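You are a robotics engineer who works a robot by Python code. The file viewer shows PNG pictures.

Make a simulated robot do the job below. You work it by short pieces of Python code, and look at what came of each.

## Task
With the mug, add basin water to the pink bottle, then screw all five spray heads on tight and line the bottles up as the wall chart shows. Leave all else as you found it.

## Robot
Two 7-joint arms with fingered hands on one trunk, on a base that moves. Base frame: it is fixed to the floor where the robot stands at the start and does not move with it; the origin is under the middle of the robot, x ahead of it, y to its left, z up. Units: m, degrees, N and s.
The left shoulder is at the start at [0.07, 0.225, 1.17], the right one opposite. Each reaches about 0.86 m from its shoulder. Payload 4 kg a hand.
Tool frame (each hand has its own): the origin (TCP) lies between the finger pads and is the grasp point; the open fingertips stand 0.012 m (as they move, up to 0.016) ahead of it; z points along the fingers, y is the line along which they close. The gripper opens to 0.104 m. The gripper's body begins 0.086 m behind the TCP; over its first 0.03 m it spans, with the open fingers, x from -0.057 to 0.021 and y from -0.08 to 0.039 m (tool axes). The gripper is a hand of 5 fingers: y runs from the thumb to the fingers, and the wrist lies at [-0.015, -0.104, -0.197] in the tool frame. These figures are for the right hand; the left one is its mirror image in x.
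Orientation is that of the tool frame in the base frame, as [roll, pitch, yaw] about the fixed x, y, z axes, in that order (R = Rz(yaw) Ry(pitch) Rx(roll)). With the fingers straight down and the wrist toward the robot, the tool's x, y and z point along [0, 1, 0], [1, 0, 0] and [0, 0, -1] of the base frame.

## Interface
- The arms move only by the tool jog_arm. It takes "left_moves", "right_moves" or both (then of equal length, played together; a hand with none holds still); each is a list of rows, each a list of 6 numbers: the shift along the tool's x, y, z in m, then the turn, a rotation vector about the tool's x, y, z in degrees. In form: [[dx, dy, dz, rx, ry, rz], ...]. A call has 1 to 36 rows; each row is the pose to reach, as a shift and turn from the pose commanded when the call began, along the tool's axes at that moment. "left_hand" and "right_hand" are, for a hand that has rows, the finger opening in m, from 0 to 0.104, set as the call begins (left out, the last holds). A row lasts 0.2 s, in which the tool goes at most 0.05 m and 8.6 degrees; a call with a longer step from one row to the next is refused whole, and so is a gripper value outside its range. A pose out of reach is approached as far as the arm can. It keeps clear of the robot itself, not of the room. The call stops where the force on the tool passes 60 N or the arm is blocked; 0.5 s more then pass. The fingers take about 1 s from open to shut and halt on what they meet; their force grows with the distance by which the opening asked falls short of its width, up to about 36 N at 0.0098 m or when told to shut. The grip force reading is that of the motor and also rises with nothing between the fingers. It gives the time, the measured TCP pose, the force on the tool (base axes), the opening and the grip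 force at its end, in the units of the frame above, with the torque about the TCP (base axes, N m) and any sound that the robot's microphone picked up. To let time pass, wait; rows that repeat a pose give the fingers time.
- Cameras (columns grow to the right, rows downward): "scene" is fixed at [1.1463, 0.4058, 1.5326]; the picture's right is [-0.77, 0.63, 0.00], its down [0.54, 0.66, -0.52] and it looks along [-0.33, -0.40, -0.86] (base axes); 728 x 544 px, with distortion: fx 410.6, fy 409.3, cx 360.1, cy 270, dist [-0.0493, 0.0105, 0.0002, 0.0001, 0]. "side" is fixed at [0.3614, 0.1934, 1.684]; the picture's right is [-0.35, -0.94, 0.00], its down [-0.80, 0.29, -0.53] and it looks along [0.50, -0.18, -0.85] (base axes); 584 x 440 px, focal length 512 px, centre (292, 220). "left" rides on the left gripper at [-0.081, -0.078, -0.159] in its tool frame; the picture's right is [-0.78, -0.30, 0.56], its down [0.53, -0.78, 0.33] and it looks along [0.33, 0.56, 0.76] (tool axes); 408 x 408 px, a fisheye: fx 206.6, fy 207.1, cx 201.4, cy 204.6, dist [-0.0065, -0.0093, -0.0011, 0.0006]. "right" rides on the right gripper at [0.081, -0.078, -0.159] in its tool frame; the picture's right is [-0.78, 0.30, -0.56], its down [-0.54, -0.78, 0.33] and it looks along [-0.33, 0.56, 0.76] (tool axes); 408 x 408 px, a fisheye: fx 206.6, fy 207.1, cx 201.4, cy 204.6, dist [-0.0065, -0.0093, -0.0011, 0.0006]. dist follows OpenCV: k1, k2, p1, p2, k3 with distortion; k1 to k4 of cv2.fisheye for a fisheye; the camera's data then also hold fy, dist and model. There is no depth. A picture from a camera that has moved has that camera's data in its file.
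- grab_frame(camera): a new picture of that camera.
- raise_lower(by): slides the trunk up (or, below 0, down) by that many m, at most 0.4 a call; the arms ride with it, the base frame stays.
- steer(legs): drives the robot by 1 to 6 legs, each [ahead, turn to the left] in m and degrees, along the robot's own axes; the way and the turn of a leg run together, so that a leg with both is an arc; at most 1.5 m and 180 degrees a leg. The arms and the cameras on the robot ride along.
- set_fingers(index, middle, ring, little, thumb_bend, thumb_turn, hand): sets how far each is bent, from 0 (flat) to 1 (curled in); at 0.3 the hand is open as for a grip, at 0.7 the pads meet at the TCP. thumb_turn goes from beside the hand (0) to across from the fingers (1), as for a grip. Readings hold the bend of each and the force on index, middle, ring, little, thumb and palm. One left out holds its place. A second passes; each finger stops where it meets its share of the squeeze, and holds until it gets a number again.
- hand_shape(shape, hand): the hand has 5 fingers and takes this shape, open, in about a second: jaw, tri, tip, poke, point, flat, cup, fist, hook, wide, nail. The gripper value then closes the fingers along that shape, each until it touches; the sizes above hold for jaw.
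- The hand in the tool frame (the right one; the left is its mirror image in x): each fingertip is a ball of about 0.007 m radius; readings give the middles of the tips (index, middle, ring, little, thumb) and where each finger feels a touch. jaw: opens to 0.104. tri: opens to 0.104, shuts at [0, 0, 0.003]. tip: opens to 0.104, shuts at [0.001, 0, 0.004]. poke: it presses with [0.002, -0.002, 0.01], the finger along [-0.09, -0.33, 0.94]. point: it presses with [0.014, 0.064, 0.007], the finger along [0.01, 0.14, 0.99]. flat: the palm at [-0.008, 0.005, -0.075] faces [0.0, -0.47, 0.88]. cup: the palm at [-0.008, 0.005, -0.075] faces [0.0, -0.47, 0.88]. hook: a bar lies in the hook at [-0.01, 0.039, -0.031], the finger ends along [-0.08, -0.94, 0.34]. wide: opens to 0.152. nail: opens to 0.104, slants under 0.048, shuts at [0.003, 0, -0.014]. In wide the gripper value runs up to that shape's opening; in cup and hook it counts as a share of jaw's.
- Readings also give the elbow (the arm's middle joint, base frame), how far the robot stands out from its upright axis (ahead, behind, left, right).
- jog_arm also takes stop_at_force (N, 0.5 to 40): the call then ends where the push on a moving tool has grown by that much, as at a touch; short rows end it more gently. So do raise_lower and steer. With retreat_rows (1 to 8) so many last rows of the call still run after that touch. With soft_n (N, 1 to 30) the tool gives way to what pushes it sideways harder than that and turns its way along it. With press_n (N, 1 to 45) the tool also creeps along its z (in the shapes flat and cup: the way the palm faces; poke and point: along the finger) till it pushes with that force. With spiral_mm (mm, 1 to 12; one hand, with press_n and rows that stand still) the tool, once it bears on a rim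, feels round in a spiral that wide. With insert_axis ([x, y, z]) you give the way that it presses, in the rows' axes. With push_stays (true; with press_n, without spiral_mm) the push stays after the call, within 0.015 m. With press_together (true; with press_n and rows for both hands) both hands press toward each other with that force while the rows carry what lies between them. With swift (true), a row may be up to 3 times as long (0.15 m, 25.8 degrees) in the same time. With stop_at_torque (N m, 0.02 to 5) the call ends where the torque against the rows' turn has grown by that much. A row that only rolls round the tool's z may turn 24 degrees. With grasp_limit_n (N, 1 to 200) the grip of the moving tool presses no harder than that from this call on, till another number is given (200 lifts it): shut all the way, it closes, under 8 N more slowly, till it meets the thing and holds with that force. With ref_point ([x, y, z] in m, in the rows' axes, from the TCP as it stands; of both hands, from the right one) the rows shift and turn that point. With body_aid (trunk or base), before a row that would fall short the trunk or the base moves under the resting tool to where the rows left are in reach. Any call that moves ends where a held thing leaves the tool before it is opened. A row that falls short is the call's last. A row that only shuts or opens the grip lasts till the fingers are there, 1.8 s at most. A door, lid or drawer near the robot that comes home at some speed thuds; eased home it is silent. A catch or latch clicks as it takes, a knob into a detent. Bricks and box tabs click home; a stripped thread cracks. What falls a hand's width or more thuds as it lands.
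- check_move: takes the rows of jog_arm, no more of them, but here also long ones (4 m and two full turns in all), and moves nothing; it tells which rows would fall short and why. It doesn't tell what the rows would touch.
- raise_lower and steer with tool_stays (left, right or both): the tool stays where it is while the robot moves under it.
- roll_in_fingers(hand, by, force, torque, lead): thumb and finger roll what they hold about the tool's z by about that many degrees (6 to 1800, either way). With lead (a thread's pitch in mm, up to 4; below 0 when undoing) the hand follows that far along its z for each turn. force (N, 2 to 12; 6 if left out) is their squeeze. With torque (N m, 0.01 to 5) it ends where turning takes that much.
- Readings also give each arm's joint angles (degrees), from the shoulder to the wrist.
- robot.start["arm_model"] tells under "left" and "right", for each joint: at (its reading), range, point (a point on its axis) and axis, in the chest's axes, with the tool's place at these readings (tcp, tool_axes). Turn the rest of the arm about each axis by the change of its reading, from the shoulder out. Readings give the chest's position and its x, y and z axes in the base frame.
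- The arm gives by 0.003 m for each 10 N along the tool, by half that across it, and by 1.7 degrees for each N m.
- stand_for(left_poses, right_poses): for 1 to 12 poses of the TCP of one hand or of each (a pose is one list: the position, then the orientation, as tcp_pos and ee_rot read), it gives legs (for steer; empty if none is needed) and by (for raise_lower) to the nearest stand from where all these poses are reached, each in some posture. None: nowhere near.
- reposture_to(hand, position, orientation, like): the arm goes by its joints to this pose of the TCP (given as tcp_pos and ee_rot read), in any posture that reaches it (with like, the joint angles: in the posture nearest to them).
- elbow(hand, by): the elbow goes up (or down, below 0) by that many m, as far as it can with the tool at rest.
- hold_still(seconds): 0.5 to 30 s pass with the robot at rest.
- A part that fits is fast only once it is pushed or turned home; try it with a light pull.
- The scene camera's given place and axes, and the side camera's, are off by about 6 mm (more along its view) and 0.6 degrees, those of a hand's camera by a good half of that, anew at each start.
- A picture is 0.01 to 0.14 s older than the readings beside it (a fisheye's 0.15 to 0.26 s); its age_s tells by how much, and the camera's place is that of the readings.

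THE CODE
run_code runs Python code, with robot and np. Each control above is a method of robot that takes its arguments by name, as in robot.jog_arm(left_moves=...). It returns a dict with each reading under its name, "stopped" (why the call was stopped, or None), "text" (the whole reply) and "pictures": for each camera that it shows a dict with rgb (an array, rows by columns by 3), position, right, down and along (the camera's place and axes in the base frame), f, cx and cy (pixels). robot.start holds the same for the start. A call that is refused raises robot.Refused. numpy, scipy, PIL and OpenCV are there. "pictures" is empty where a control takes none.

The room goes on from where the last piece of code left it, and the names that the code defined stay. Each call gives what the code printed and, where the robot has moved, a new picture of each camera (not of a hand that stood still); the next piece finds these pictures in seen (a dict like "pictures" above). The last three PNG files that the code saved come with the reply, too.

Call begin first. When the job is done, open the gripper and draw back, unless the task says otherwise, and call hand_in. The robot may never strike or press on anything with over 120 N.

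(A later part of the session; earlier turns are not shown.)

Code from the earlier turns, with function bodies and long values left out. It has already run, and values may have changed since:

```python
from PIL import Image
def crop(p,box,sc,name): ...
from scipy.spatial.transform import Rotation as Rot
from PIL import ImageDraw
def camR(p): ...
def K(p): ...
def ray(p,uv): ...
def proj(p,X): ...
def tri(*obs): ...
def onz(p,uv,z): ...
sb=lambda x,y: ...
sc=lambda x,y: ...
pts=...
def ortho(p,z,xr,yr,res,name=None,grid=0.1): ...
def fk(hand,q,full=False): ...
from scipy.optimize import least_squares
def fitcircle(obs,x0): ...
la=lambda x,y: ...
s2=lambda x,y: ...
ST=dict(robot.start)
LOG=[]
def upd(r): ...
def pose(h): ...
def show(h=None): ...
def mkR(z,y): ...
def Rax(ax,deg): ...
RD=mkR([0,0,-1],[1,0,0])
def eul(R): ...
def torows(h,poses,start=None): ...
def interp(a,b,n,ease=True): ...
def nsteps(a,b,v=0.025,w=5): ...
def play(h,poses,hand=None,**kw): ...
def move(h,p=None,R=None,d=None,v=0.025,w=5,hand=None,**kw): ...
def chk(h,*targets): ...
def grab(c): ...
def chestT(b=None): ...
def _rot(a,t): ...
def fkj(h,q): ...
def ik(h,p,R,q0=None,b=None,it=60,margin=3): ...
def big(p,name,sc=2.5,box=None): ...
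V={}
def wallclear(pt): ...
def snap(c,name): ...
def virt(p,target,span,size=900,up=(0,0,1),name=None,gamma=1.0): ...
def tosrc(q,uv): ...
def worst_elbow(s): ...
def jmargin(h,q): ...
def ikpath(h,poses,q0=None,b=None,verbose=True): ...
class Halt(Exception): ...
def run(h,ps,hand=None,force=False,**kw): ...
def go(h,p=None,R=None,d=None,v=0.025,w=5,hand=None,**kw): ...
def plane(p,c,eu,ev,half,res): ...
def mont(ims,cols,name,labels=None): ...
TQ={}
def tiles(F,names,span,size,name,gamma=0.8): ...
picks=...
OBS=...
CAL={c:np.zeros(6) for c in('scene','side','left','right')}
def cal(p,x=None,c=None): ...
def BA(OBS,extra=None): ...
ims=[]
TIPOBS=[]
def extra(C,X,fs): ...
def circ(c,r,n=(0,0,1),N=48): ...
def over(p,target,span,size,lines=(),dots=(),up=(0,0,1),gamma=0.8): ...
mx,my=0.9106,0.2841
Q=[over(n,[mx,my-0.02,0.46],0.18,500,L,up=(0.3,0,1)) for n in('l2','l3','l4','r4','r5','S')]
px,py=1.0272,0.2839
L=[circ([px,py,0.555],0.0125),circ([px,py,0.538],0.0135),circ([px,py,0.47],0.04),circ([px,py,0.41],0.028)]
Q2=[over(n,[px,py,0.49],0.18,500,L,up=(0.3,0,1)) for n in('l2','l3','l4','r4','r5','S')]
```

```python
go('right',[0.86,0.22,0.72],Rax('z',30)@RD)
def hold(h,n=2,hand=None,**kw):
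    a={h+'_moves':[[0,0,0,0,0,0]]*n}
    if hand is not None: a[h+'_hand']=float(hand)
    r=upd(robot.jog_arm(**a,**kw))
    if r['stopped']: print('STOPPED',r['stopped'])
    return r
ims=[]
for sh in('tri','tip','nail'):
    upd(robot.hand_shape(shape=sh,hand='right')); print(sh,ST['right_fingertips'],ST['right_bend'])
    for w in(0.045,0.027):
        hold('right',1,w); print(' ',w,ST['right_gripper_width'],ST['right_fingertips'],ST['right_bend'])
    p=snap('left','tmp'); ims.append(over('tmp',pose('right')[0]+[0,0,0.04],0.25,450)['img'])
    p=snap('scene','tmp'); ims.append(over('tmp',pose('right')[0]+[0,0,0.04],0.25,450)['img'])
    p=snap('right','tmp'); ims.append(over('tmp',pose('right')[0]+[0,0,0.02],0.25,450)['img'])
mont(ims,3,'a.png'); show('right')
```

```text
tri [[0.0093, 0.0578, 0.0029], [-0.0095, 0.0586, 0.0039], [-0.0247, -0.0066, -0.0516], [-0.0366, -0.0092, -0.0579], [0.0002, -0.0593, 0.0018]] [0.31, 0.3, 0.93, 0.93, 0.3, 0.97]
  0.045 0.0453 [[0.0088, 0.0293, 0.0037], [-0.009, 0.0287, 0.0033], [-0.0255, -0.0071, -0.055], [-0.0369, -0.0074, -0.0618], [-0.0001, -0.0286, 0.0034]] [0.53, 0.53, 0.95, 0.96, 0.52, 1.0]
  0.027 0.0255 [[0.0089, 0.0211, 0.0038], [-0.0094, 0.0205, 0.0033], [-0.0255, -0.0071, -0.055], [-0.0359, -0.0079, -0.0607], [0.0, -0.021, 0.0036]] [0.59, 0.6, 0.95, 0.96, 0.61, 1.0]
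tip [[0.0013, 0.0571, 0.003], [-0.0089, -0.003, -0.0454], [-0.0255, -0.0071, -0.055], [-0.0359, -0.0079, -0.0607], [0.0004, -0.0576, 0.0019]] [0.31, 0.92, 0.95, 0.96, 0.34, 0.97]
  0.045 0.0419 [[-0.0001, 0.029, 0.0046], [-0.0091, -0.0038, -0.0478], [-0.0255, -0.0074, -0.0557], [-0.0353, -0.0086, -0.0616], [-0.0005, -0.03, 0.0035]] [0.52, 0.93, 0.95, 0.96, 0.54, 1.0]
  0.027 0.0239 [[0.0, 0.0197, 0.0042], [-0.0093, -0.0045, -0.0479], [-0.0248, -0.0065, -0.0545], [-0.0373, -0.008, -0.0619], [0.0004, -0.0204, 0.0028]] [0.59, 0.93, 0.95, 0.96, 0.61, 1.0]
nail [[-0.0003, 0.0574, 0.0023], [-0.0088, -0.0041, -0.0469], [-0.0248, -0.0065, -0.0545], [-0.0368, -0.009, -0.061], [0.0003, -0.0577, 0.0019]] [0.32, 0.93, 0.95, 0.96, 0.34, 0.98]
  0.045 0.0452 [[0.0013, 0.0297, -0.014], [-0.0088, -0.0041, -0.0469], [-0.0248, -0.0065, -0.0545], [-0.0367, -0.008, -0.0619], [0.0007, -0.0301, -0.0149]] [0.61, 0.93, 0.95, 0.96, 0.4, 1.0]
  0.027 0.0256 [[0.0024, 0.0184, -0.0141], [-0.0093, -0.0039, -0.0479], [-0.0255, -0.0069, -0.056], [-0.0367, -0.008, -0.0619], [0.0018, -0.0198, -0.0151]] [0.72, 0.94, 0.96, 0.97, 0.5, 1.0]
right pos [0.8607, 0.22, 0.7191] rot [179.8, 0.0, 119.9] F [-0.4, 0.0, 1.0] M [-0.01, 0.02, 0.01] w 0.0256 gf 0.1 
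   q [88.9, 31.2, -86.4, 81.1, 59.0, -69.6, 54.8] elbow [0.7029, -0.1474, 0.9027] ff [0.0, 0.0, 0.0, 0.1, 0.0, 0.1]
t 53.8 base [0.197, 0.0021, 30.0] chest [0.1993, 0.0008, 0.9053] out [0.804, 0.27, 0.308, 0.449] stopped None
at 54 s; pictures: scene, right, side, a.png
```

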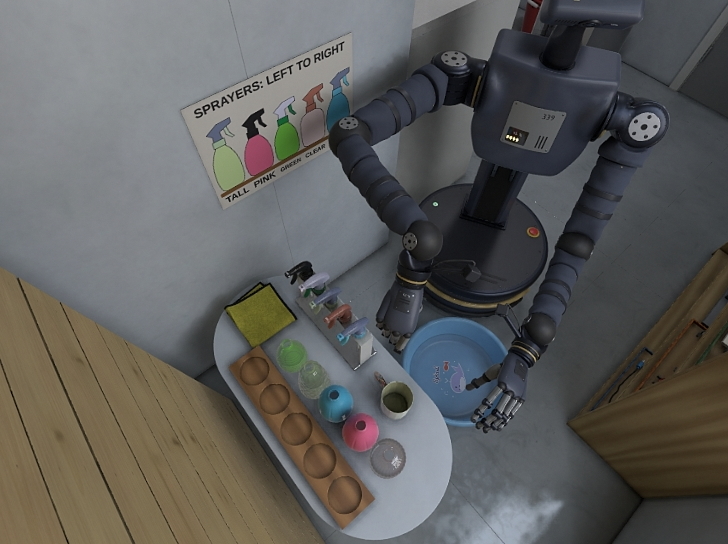

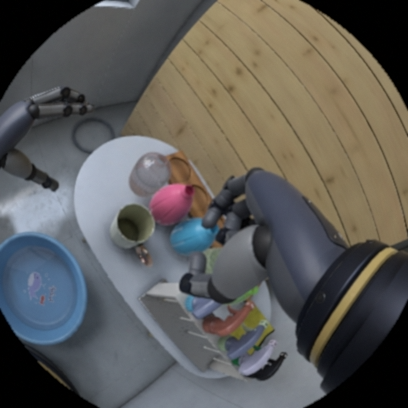

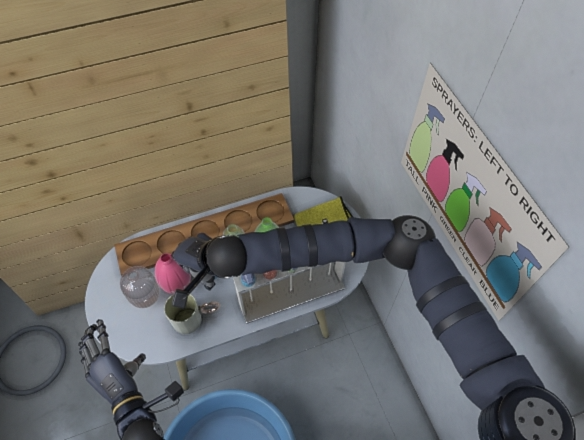

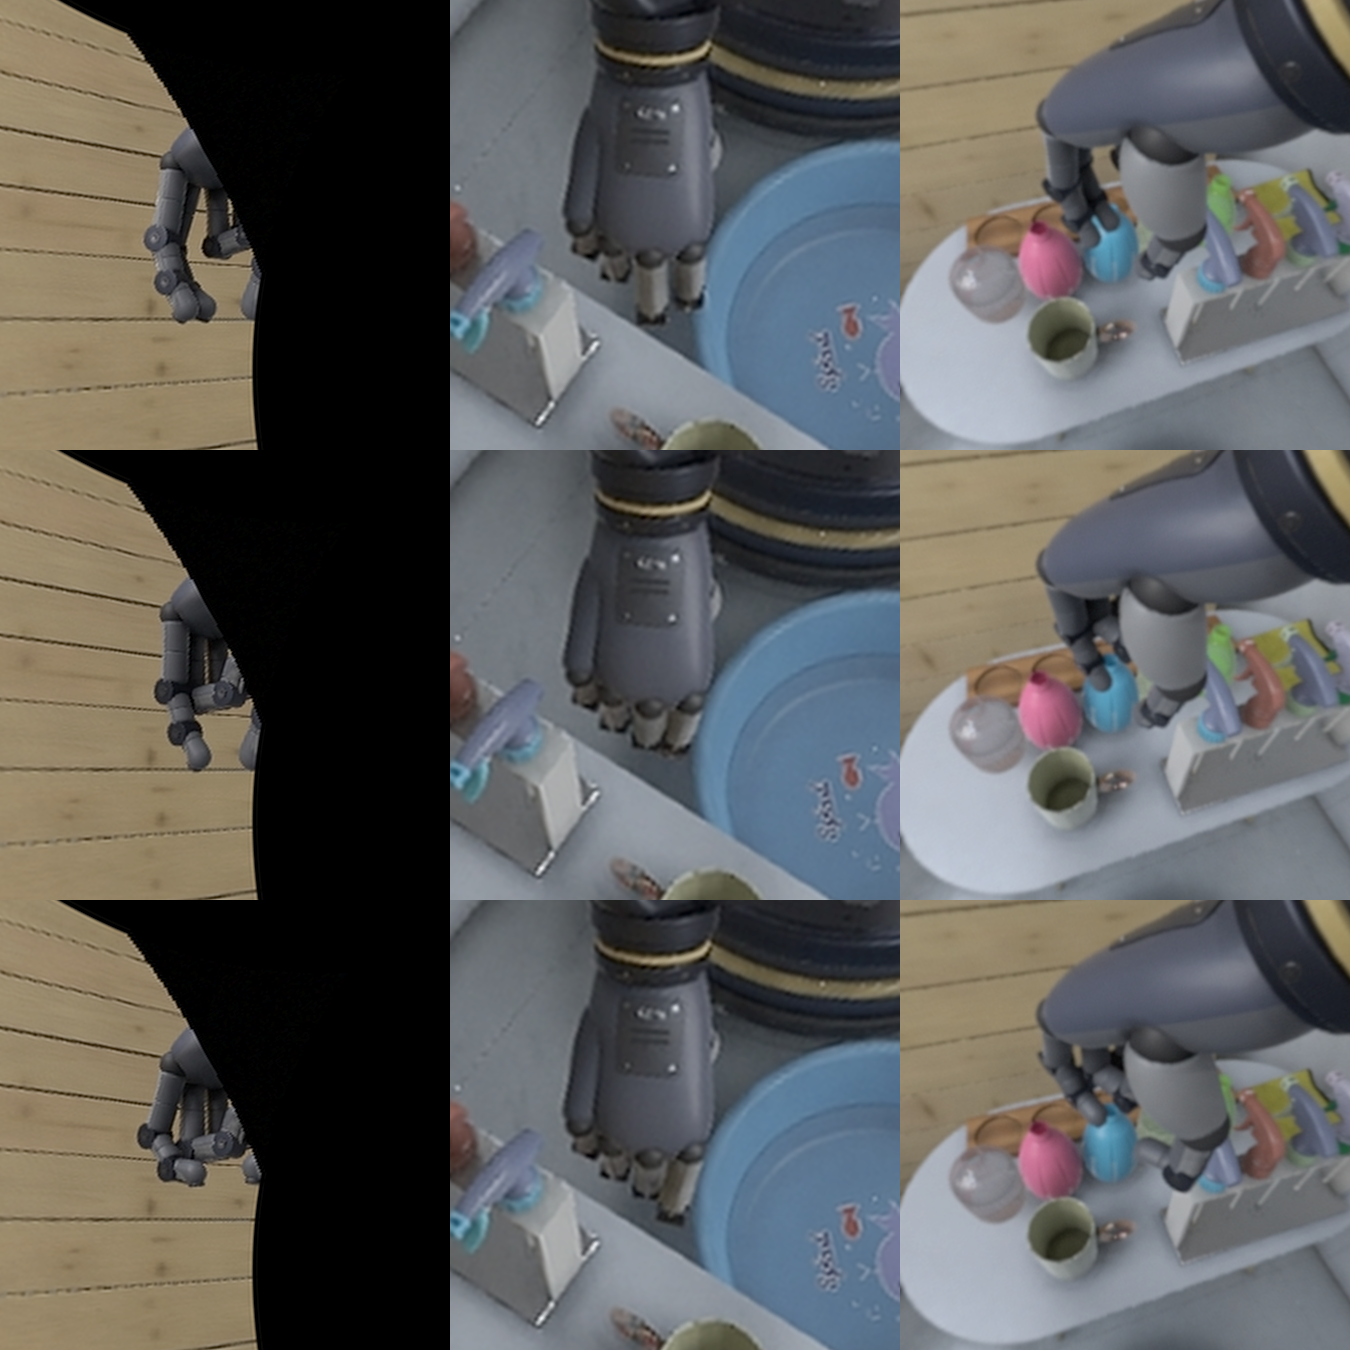

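```python
def Rside(h,psi,e):
    c,s=np.cos(np.radians(psi)),np.sin(np.radians(psi)); z=[c*np.cos(np.radians(e)),s*np.cos(np.radians(e)),-np.sin(np.radians(e))]
    return mkR(z,[-s,c,0] if h=='left' else [s,-c,0])
def Rtop(a): return Rax('z',a)@RD
PINK=np.array([1.0272,0.2839,0.5552]); MUG=np.array([0.910,0.284,0.507])
for hd in(45,50,55,60):
    print(hd); ikpath('right',[([1.027,0.284,0.62],Rtop(32)),([1.027,0.284,0.551],Rtop(32))],b=(0.197,0.002,hd,0.80))
print('mug')
for hd in(10,20,30):
    Rm=Rside('left',-45,10); c=np.array([0.91,0.284,0.468])
    print(hd); ikpath('left',[(c-0.1*Rm[:,2]+[0,0,.1],Rm),(c-0.1*Rm[:,2],Rm),(c,Rm),(c+[0,0,0.1],Rm),([0.62,0.3,0.55],Rside('left',-70,10)),([0.6,0.3,0.35],Rside('left',-80,10)),([0.6,0.3,0.06],Rside('left',-80,85))],b=(0.197,0.002,hd,0.66))
```

```text
45
[1.027 0.284 0.62 ] err 0.0001 [ 90.  28. -81.  28.  73. -58.  16.] el [0.715 0.01  0.801] wr [0.946 0.216 0.817] worst 0.329 jm 26
[1.027 0.284 0.551] err 0.0000 [ 83.  27. -82.  26.  73. -51.  16.] el [0.711 0.014 0.767] wr [0.946 0.216 0.748] worst 0.334 jm 24
50
[1.027 0.284 0.62 ] err 0.0000 [ 89.  40. -83.  41.  71. -59.  22.] el [ 0.736 -0.012  0.798] wr [0.946 0.216 0.817] worst 0.308 jm 39
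[1.027 0.284 0.551] err 0.0002 [ 82.  39. -83.  40.  71. -52.  24.] el [ 0.734 -0.01   0.767] wr [0.946 0.216 0.748] worst 0.310 jm 37
55
[1.027 0.284 0.62 ] err 0.0000 [ 89.  50. -83.  50.  70. -60.  26.] el [ 0.749 -0.023  0.797] wr [0.946 0.216 0.817] worst 0.297 jm 47
[1.027 0.284 0.551] err 0.0001 [ 82.  50. -84.  49.  70. -52.  28.] el [ 0.747 -0.022  0.77 ] wr [0.946 0.216 0.748] worst 0.298 jm 46
60
[1.027 0.284 0.62 ] err 0.0001 [ 88.  60. -84.  56.  70. -60.  28.] el [ 0.757 -0.03   0.797] wr [0.946 0.216 0.817] worst 0.290 jm 54
[1.027 0.284 0.551] err 0.0001 [ 81.  59. -85.  55.  70. -52.  30.] el [ 0.756 -0.028  0.774] wr [0.946 0.216 0.748] worst 0.292 jm 53
mug
10
[0.84  0.354 0.585] err 0.0000 [ 35.   4.  16. 100.  36. -63.  54.] el [0.424 0.3   0.403] wr [0.627 0.419 0.605] worst 0.116 jm 27
[0.84  0.354 0.485] err 0.0000 [ 26.   3.  17.  94.  44. -51.  42.] el [0.38  0.286 0.372] wr [0.627 0.419 0.505] worst 0.126 jm 25
[0.91  0.284 0.468] err 0.0000 [ 32.  -5.  11.  81.  36. -41.  41.] el [0.42  0.247 0.392] wr [0.697 0.349 0.487] worst 0.182 jm 18
[0.91  0.284 0.568] err 0.0000 [ 40.  -6.  12.  88.  26. -53.  51.] el [0.456 0.245 0.422] wr [0.697 0.349 0.587] worst 0.167 jm 17
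[0.62 0.3  0.55] err 0.0000 [ 11.   8.  32. 126.  74. -86.  46.] el [0.294 0.308 0.344] wr [0.454 0.449 0.569] worst 0.097 jm 17
[0.6  0.3  0.35] err 0.0000 [ -1.   4.  32.  99.  85. -86.   5.] el [0.232 0.271 0.331] wr [0.463 0.476 0.369] worst 0.102 jm 27
[0.6  0.3  0.06] err 0.0000 [ -7.  -5.  10.  88.  11. -44. -16.] el [0.209 0.209 0.331] wr [0.492 0.314 0.255] worst 0.179 jm 18
20
[0.84  0.354 0.585] err 0.0000 [ 40.  -4.   8.  90.  34. -59.  51.] el [0.408 0.297 0.422] wr [0.627 0.419 0.605] worst 0.131 jm 19
[0.84  0.354 0.485] err 0.0000 [ 32.  -3.   8.  84.  43. -48.  39.] el [0.371 0.286 0.391] wr [0.627 0.419 0.505] worst 0.142 jm 19
[0.91  0.284 0.468] err 0.0000 [ 38. -11.   4.  69.  38. -36.  37.] el [0.41  0.253 0.418] wr [0.697 0.349 0.487] worst 0.206 jm 12
[0.91  0.284 0.568] err 0.0000 [ 45. -13.   5.  76.  26. -48.  49.] el [0.438 0.25  0.447] wr [0.697 0.349 0.587] worst 0.189 jm 9
[0.62 0.3  0.55] err 0.0000 [ 18.   4.  19. 120.  69. -85.  44.] el [0.287 0.303 0.352] wr [0.454 0.449 0.569] worst 0.093 jm 23
[0.6  0.3  0.35] err 0.0000 [  6.   3.  20.  94.  82. -84.   5.] el [0.226 0.278 0.334] wr [0.463 0.476 0.369] worst 0.108 jm 26
[0.6  0.3  0.06] err 0.0000 [ -1.  -3.  -2.  81.   9. -44. -12.] el [0.204 0.224 0.33 ] wr [0.492 0.314 0.255] worst 0.193 jm 19
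30
[0.84  0.354 0.585] err 0.0000 [ 45. -12.   1.  79.  35. -54.  47.] el [0.39  0.294 0.447] wr [0.627 0.419 0.605] worst 0.156 jm 10
[0.84  0.354 0.485] err 0.0000 [ 38. -11.   1.  72.  44. -44.  34.] el [0.361 0.286 0.416] wr [0.627 0.419 0.505] worst 0.169 jm 12
[0.91  0.284 0.468] err 0.0001 [ 45. -18.  -2.  53.  44. -31.  29.] el [0.401 0.26  0.453] wr [0.697 0.349 0.488] worst 0.245 jm 4
[0.91  0.284 0.568] err 0.0000 [ 51. -20.  -1.  62.  29. -41.  46.] el [0.42  0.26  0.479] wr [0.697 0.349 0.587] worst 0.223 jm 3
[0.62 0.3  0.55] err 0.0000 [ 23.  -1.   7. 113.  66. -84.  41.] el [0.275 0.301 0.364] wr [0.455 0.449 0.569] worst 0.100 jm 21
[0.6  0.3  0.35] err 0.0000 [ 13.   1.   8.  86.  80. -82.   4.] el [0.22  0.284 0.342] wr [0.463 0.476 0.369] worst 0.123 jm 23
[0.6  0.3  0.06] err 0.0000 [  6.  -3. -14.  73.   8. -43.  -9.] el [0.201 0.236 0.334] wr [0.492 0.314 0.255] worst 0.214 jm 19
at 54 s; pictures: none, as the robot has not moved
```

```python
upd(robot.hand_shape(shape='tri',hand='right'))
go('left',[0.66,0.36,0.62],Rside('left',-5,40)); show('left')
def turn_to(hd,**kw):
    r=upd(robot.steer(legs=[[0,float(hd-ST['robot x, y, heading'][2])]],**kw))
    if r['stopped']: raise Halt(r['stopped'])
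def trunk_to(z,**kw):
    dz=z-ST['chest position'][2]
    while abs(dz)>0.003:
        st=float(np.clip(dz,-0.39,0.39)); r=upd(robot.raise_lower(by=st,**kw)); dz-=st
        if r['stopped']: raise Halt(r['stopped'])
turn_to(50); trunk_to(0.85)
go('right',[1.027,0.284,0.63],Rtop(32),hand=0.046); show()
def weigh(h,t=6):
    r=upd(robot.hold_still(seconds=t)); return np.array(r[h+'_force']),np.array(r[h+'_moment'])
print(weigh('right'))
snap('right','r6'); snap('scene','s6'); snap('side','d6'); snap('left','l6')
L=[circ(PINK,0.0135),circ(PINK,0.0105)]
mont([over(n,PINK+[0,0,0.02],0.16,500,L,up=(0.3,0,1))['img'] for n in('r6','s6','d6')],3,'a.png')
```

```text
left pos [0.6581, 0.3602, 0.6205] rot [-179.8, 49.9, 175.4] F [0.6, -0.3, -0.1] M [0.02, -0.01, 0.0] w 0.1037 gf 0.1 
   q [17.8, 12.1, -37.4, 113.2, -22.7, -79.6, 110.5] elbow [0.2189, 0.3384, 0.6029] ff [0.0, 0.0, 0.0, 0.0, 0.0, 0.1]
t 58.9 base [0.197, 0.0021, 30.0] chest [0.1994, 0.0006, 0.9104] out [0.759, 0.27, 0.352, 0.449] stopped None
left pos [0.5115, 0.4934, 0.5601] rot [-179.9, 49.8, -165.2] F [0.6, -0.2, -0.1] M [0.02, 0.01, 0.0] w 0.1037 gf 0.1 
   q [17.8, 12.0, -37.3, 113.1, -22.7, -79.4, 110.4] elbow [0.1011, 0.3224, 0.5446] ff [0.1, 0.1, 0.1, 0.0, 0.0, 0.0]
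right pos [1.0277, 0.2845, 0.6293] rot [-179.7, 0.1, 121.9] F [-0.1, 0.2, 0.8] M [0.0, 0.02, 0.02] w 0.0453 gf 0.1 
   q [84.1, 38.8, -79.6, 40.3, 68.5, -56.4, 22.6] elbow [0.7327, -0.011, 0.8252] ff [0.0, 0.1, 0.1, 0.1, 0.1, 0.0]
t 64.9 base [0.2021, 0.004, 49.5] chest [0.1989, -0.0002, 0.8502] out [0.813, 0.27, 0.351, 0.515] stopped None
(array([ 0.1, -0.2,  0. ]), array([ 0.01, -0.02, -0.01]))
at 71 s; pictures: scene, right, left, side, a.png
```

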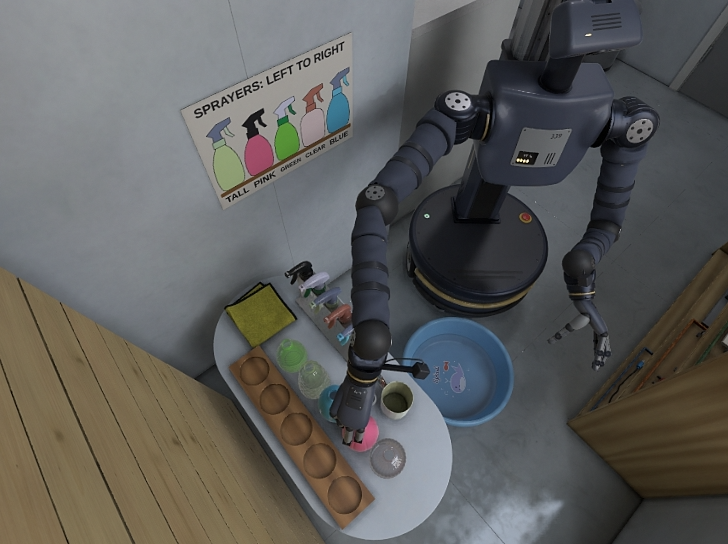

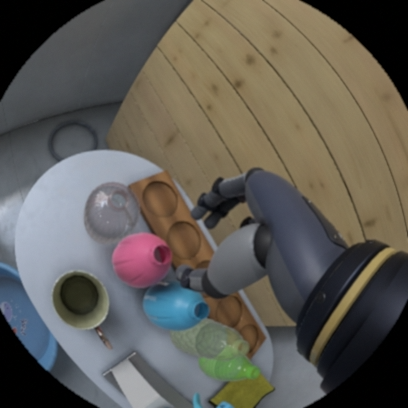

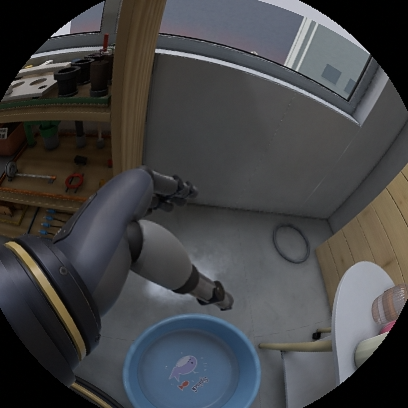

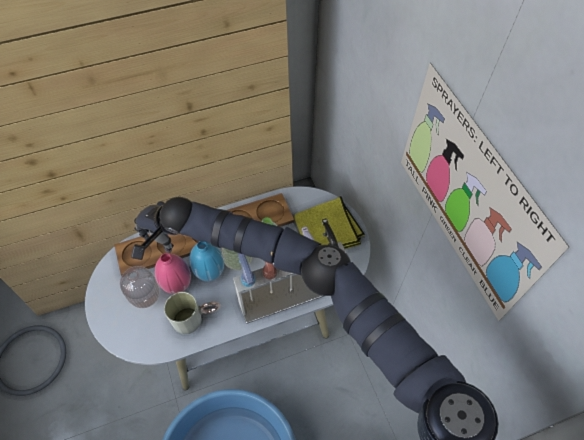

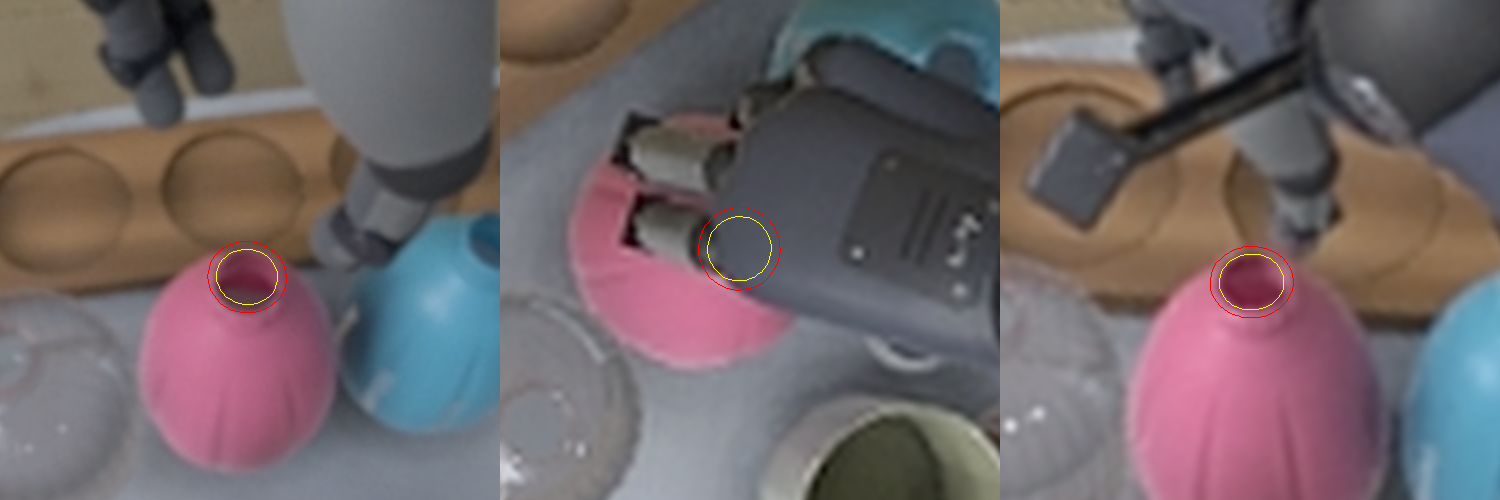

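```python
go('right',[1.0272,0.2839,0.575],Rtop(32),v=0.015)
go('right',[1.0272,0.2839,0.5520],Rtop(32),v=0.005,stop_at_force=3); show('right')
snap('right','r7'); snap('side','d7')
L=[circ(PINK,0.0135),circ(PINK,0.0105)]
pp,RR=pose('right'); T=[pp+RR@np.array(t) for t in ST['right_fingertips']]
mont([over(n,PINK,0.1,600,L,T,up=(0.3,0,1))['img'] for n in('r7','d7')],2,'a.png')
```

```text
right pos [1.0276, 0.2836, 0.5505] rot [179.8, 0.0, 122.0] F [-0.3, -0.5, 0.1] M [-0.02, 0.01, 0.01] w 0.0453 gf 0.1 
   q [76.7, 36.8, -80.3, 36.6, 68.3, -47.4, 23.4] elbow [0.7291, -0.004, 0.79] ff [0.0, 0.1, 0.0, 0.0, 0.1, 0.0]
t 73.7 base [0.2021, 0.004, 49.5] chest [0.1992, -0.0004, 0.8517] out [0.812, 0.27, 0.352, 0.514] stopped None
at 74 s; pictures: scene, right, side, a.png
```

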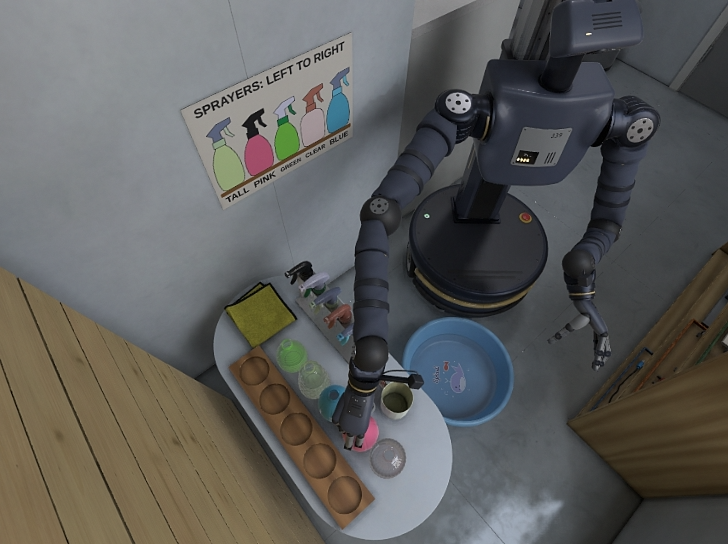

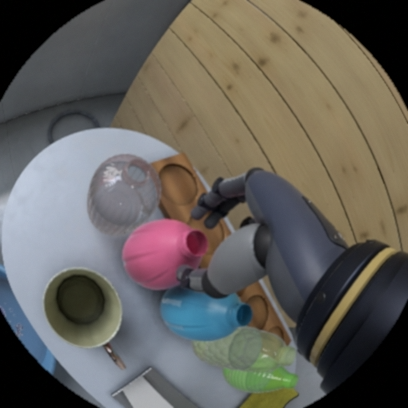

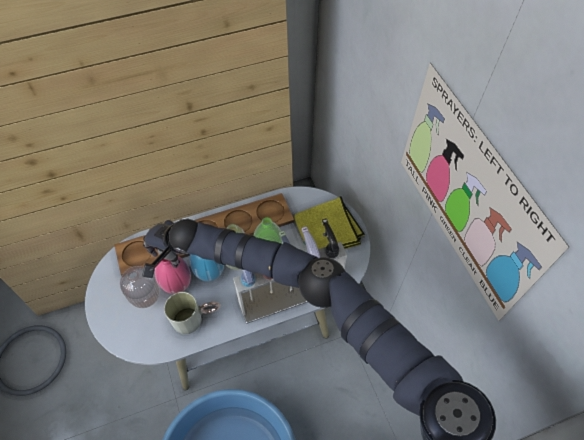

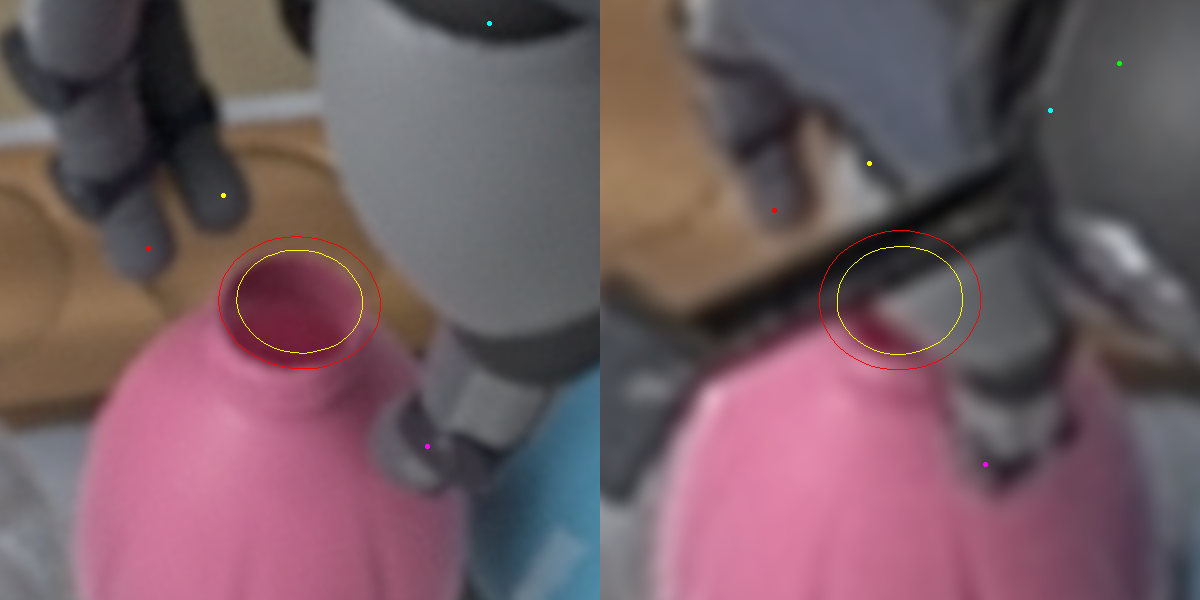

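```python
F0,M0=weigh('right',8); print(F0,M0)
r=hold('right',3,0.0,grasp_limit_n=20); show('right'); print(ST['right_fingertips']); print([ (k,v) for k,v in r.items() if 'touch' in k or 'sound' in k])
go('right',d=[0,0,0.02],v=0.005); show('right')
F1,M1=weigh('right',12); print(F1,M1,F1-F0); show('right')
snap('right','r8')
pp,RR=pose('right'); T=[pp+RR@np.array(t) for t in ST['right_fingertips']]
Image.fromarray(over('r8',pp,0.12,700,[circ(pp+[0,0,0.004],0.0135)],T,up=(0.3,0,1))['img']).save('a.png')
```

```text
[ 0.4  0.6 -0.2] [-0.04  0.02  0.01]
right pos [1.0268, 0.2845, 0.5506] rot [179.7, 0.0, 122.0] F [0.3, 0.8, 0.7] M [0.03, -0.05, 0.02] w 0.0139 gf 14.4 
   q [76.7, 36.8, -80.3, 36.5, 68.3, -47.3, 23.3] elbow [0.7291, -0.004, 0.79] ff [8.8, 5.9, 0.0, 0.0, 13.2, 0.0]
t 83.8 base [0.2021, 0.004, 49.5] chest [0.1992, -0.0004, 0.8517] out [0.799, 0.27, 0.352, 0.515] stopped None
[[0.0086, 0.0128, 0.005], [-0.0089, 0.0108, 0.0038], [-0.0245, -0.0076, -0.0596], [-0.0356, -0.007, -0.0661], [-0.001, -0.0197, 0.0027]]
[('right_touch', [[0.007, 0.0087, 0.0059], [-0.0056, 0.0072, 0.0064], None, None, [0.0009, -0.0145, 0.0029]])]
STOPPED: stopped in row 5 (right hand): the held thing left the tool; the commanded pose is now the measured one
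Traceback (most recent call last):
  File "code26", line 4, in <module>
    go('right',d=[0,0,0.02],v=0.005); show('right')
    ~~^^^^^^^^^^^^^^^^^^^^^^^^^^^^^^
  File "code16", line 37, in go
    return run(h,interp(a,(p,R),nsteps(a,(p,R),v,w)),hand,**kw)
  File "code16", line 30, in run
    raise Halt(r['stopped'])
Halt: stopped in row 5 (right hand): the held thing left the tool; the commanded pose is now the measured one
at 86 s; pictures: scene, right, side
```

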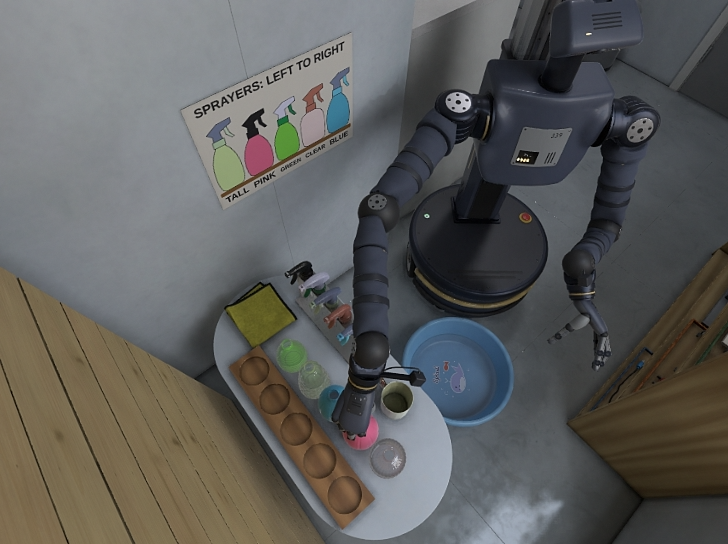

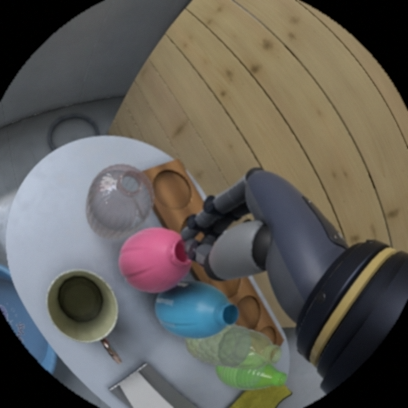

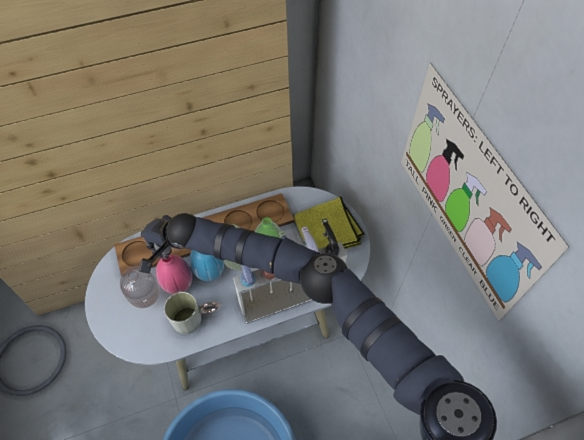

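```python
print(LOG[-1]['text'])
snap('right','r8'); snap('side','d8')
pp,RR=pose('right'); T=[pp+RR@np.array(t) for t in ST['right_fingertips']]
mont([over(n,PINK,0.1,600,[circ(PINK,0.0135),circ(PINK,0.0105)],T,up=(0.3,0,1))['img'] for n in('r8','d8')],2,'a.png')
mont([over(n,PINK-[0,0,0.01],0.07,600,[circ(PINK,0.0135),circ(PINK-[0,0,0.015],0.0135)])['img'] for n in('l3','l4')],2,'b.png')
```

```text
t: 86.5
left_tcp_pos: [0.5115, 0.4934, 0.5599]
left_ee_rot: [-179.8, 49.8, -165.1]
left_force: [-0.4, -1.1, -0.3]
left_moment: [-0.03, 0.0, 0.01]
left_gripper_width: 0.1037
left_finger_force: 0.0
left_shape: jaw
left_bend: [0.3, 0.3, 0.3, 0.3, 0.3, 0.97]
left_finger forces: [0.1, 0.0, 0.0, 0.1, 0.1, 0.0]
left_fingertips: [[-0.0062, 0.0582, 0.0034], [0.0107, 0.0597, 0.0034], [0.0282, 0.0599, 0.0005], [0.0435, 0.0573, -0.0191], [-0.0003, -0.0594, 0.0017]]
left_joint angles: [17.6, 12.1, -37.4, 112.9, -22.9, -79.1, 110.6]
left_elbow: [0.1027, 0.3217, 0.5446]
right_tcp_pos: [1.0263, 0.284, 0.5716]
right_ee_rot: [179.8, 0.0, 122.0]
right_force: [-0.7, 0.2, -0.5]
right_moment: [0.01, -0.01, -0.03]
right_gripper_width: 0.0001
right_finger_force: 8.6
right_shape: tri
right_bend: [0.7, 0.71, 0.95, 0.96, 0.7, 1.0]
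right_finger forces: [0.1, 0.0, 0.1, 0.1, 0.0, 0.0]
right_fingertips: [[0.0094, 0.0043, 0.004], [-0.0091, 0.0031, 0.0044], [-0.0258, -0.0072, -0.0555], [-0.036, -0.0093, -0.0616], [0.0009, -0.007, 0.0037]]
right_joint angles: [78.5, 37.8, -79.8, 38.6, 67.7, -49.9, 23.9]
right_elbow: [0.7315, -0.0085, 0.7972]
right joints allow a turn about the tool's z of: [40.0, -20.0]
trunk travel left (down, up): [-0.346, 0.594]
robot x, y, heading: [0.2021, 0.004, 49.5]
stands out: [0.794, 0.27, 0.352, 0.514]
chest position: [0.1992, -0.0004, 0.8517]
chest axes: [[0.6463, 0.7631, -0.0002], [-0.7631, 0.6463, 0.0001], [0.0002, 0.0001, 1.0]]
stops so far: 3
stopped in row 5 (right hand): the held thing left the tool; the commanded pose is now the measured one
at 86 s; pictures: a.png, b.png
```

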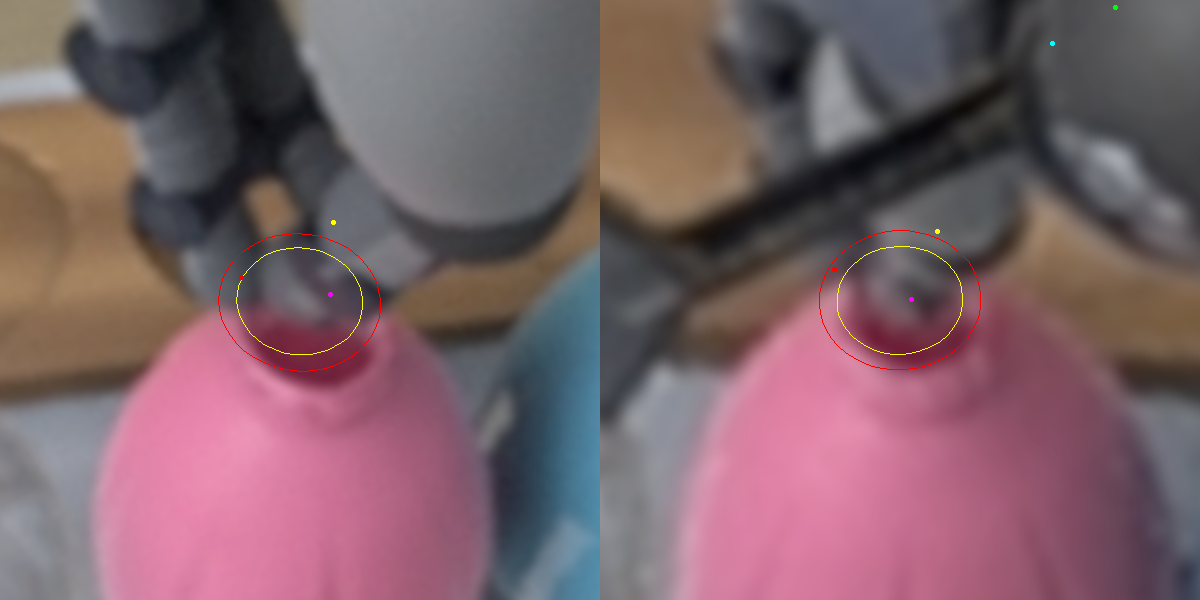

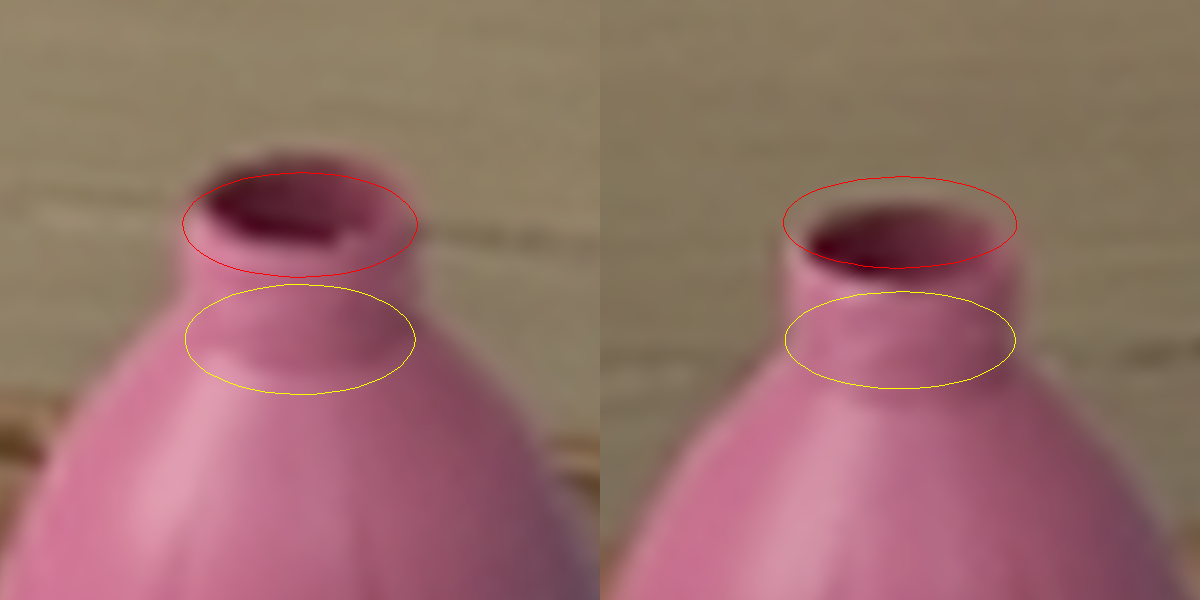

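```python
go('right',[1.0272,0.2839,0.585],Rtop(32),v=0.01,hand=0.05)
snap('right','r9'); snap('side','d9')
Q=[over(n,PINK,0.06,600,[circ(PINK,0.0135),circ(PINK,0.0105)],up=(0.3,0,1)) for n in('r9','d9')]
mont([q['img'] for q in Q],2,'a.png')
```

```text
at 87 s; pictures: scene, right, side, a.png
```

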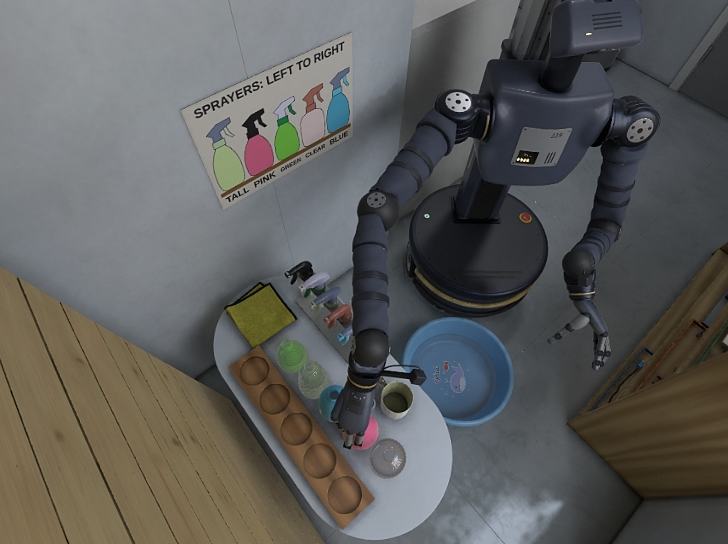

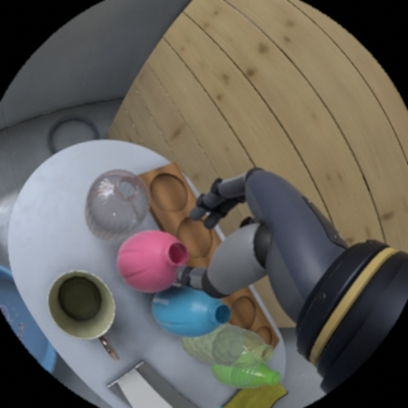

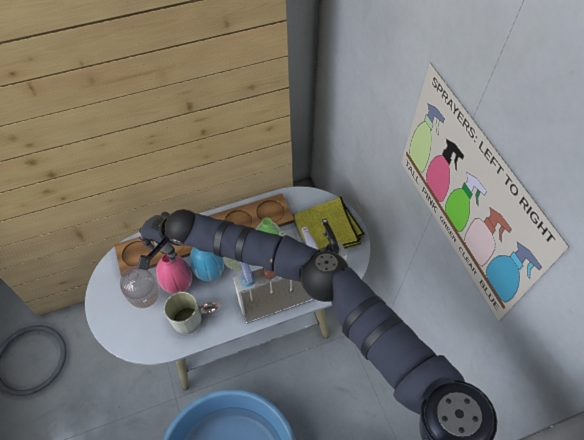

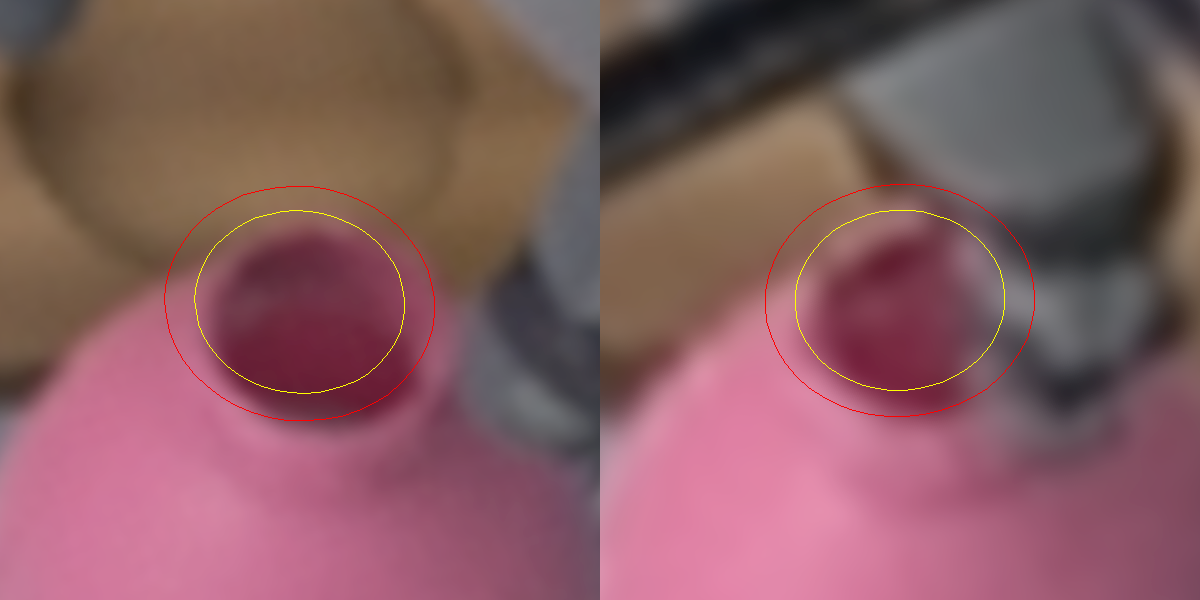

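```python
PINK=onz(Q[0],(320,330),0.5552); print(PINK, onz(Q[1],(322,322),0.5552))
c=PINK.copy()
go('right',[c[0],c[1],0.565],Rtop(32),v=0.01,hand=0.045)
for z in(0.556,0.553,0.550,0.547):
    r=go('right',[c[0],c[1],z],Rtop(32),v=0.004,stop_at_force=2.5)
    if r['stopped']: show('right'); break
    r=hold('right',5,0.0,grasp_limit_n=3)
    print(z,ST['right_tcp_pos'],'w',ST['right_gripper_width'],ST['right_finger forces'],ST['right_force'],'\n tips',[ST['right_fingertips'][i] for i in(0,1,4)],'\n touch',r.get('right_touch'))
    hold('right',2,0.042)
```

```text
[1.0235 0.2825 0.5552] [1.0248 0.2815 0.5552]
0.556 [1.0218, 0.2846, 0.5562] w 0.0169 [1.8, 2.7, 0.0, 0.0, 4.2, 0.1] [-0.6, 0.3, 0.5] 
 tips [[0.0088, 0.0118, 0.004], [-0.008, 0.0142, 0.0043], [-0.0001, -0.0204, 0.003]] 
 touch [[0.005, 0.0084, 0.0037], [-0.0058, 0.009, 0.0046], None, None, [0.0002, -0.0147, 0.0033]]
0.553 [1.0254, 0.2822, 0.5519] w 0.0161 [2.1, 2.1, 0.0, 0.0, 3.9, 0.0] [-0.3, 0.5, 0.5] 
 tips [[0.0088, 0.0132, 0.0046], [-0.0078, 0.0123, 0.0039], [-0.0003, -0.0206, 0.0032]] 
 touch [[0.0062, 0.0081, 0.0044], [-0.0055, 0.0072, 0.0038], None, None, [0.001, -0.0169, 0.0025]]
0.55 [1.0217, 0.2822, 0.5503] w 0.0171 [2.1, 1.9, 0.0, 0.0, 3.9, 0.0] [-0.8, 0.6, -0.4] 
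 tips [[0.0085, 0.016, 0.0038], [-0.0091, 0.014, 0.0043], [0.0001, -0.0192, 0.003]] 
 touch [[0.0051, 0.0101, 0.0047], [-0.0059, 0.0105, 0.0041], None, None, [0.0012, -0.0129, 0.0034]]
0.547 [1.0234, 0.283, 0.5478] w 0.0183 [1.7, 2.4, 0.0, 0.1, 3.7, 0.1] [-1.0, 0.4, 0.3] 
 tips [[0.0089, 0.0136, 0.0037], [-0.009, 0.0138, 0.0042], [0.0003, -0.0211, 0.0027]] 
 touch [[0.0069, 0.0091, 0.004], [-0.0049, 0.0124, 0.0122], None, None, [0.0012, -0.0153, 0.003]]
at 106 s; pictures: scene, right, side
```

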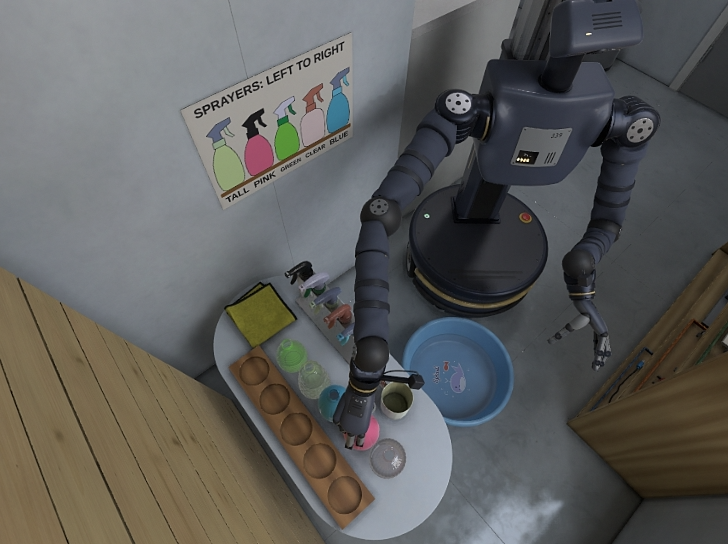

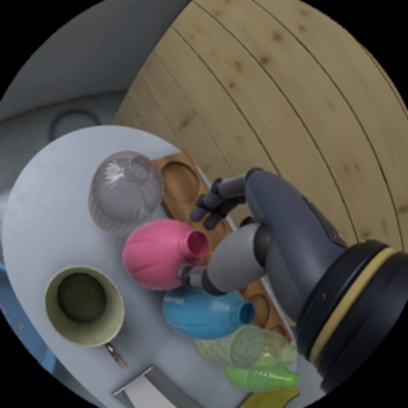

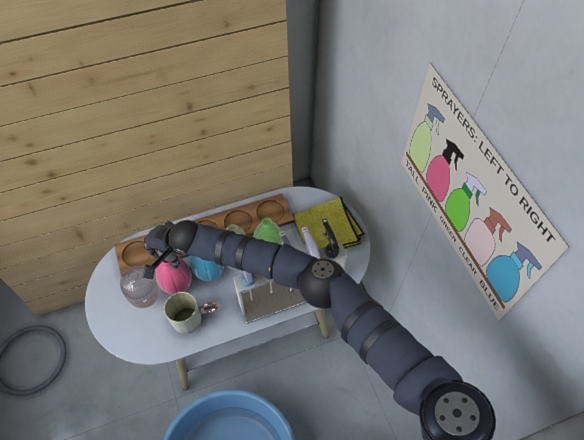

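```python
go('right',[c[0]-0.0005,c[1],0.549],Rtop(32),v=0.004)
F0,M0=weigh('right',5); print('zero',F0)
r=hold('right',5,0.0,grasp_limit_n=12); print(ST['right_gripper_width'],ST['right_finger forces'],r.get('right_touch'))
print(weigh('right',3))
def rel(h,rows,hand=None,**kw):
    a={h+'_moves':[[float(x) for x in r] for r in rows]}
    if hand is not None: a[h+'_hand']=float(hand)
    r=upd(robot.jog_arm(**a,**kw))
    if r['stopped']: print('STOPPED',r['stopped'])
    return r
ims=[]
def toolview(h,name,t=(0,0,0.03),span=0.14,size=400,up=(0,0,-1),lines=(),dots=()):
    p=snap(h,name); pp,RR=pose(h); return over(name,pp+RR@np.array(t),span,size,lines,dots,up=RR@np.array(up,float))
ims.append(toolview('right','tmp')['img'])
for i in range(5):
    r=rel('right',[[0,0,-0.001,0,0,0]]); 
    print(i,ST['right_force'],weigh('right',3)[0],ST['right_gripper_width'],ST['right_finger forces'],LOG[-1].get('right_touch'))
    ims.append(toolview('right','tmp')['img'])
    if r['stopped']: break
mont(ims,3,'a.png')
```

```text
zero [-0.2 -0.9  0.2]
0.017 [5.2, 8.1, 0.1, 0.0, 11.4, 0.0] [[0.0059, 0.0092, 0.0041], [-0.0043, 0.0099, 0.0098], None, None, [-0.0002, -0.0152, 0.0035]]
(array([0.6, 0.7, 1.4]), array([ 0.04, -0.13, -0.03]))
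0 [0.3, 0.2, -0.4] [ 0.4  0.6 -1.7] 0.0159 [5.5, 6.3, 0.0, 0.0, 10.4, 0.0] [[0.0069, 0.0105, 0.0033], [-0.005, 0.0092, 0.0078], None, None, [0.0, -0.0136, 0.0035]]
1 [-0.4, -0.5, -2.1] [ 0.4  0.6 -0.2] 0.0162 [5.5, 6.1, 0.0, 0.1, 10.6, 0.1] [[0.0067, 0.0104, 0.004], [-0.0062, 0.0082, 0.0053], None, None, [0.0022, -0.0139, 0.0029]]
2 [0.1, 0.5, -2.1] [-0.3  0.  -1.2] 0.0155 [4.8, 7.3, 0.1, 0.0, 10.9, 0.1] [[0.0057, 0.0099, 0.0038], [-0.0056, 0.0088, 0.0058], None, None, [-0.0012, -0.0134, 0.0028]]
3 [0.6, 0.1, -1.8] [-0.9  0.4 -3.1] 0.0155 [5.8, 5.6, 0.0, 0.1, 10.4, 0.1] [[0.0058, 0.0096, 0.0046], [-0.0054, 0.0084, 0.0044], None, None, [0.0007, -0.0138, 0.0029]]
4 [0.0, -0.8, -2.1] [ 0.1  0.4 -2.2] 0.0155 [5.7, 5.9, 0.1, 0.0, 10.2, 0.0] [[0.006, 0.0103, 0.0039], [-0.0066, 0.0077, 0.0049], None, None, [0.0, -0.0137, 0.003]]
at 135 s; pictures: scene, right, side, a.png
```

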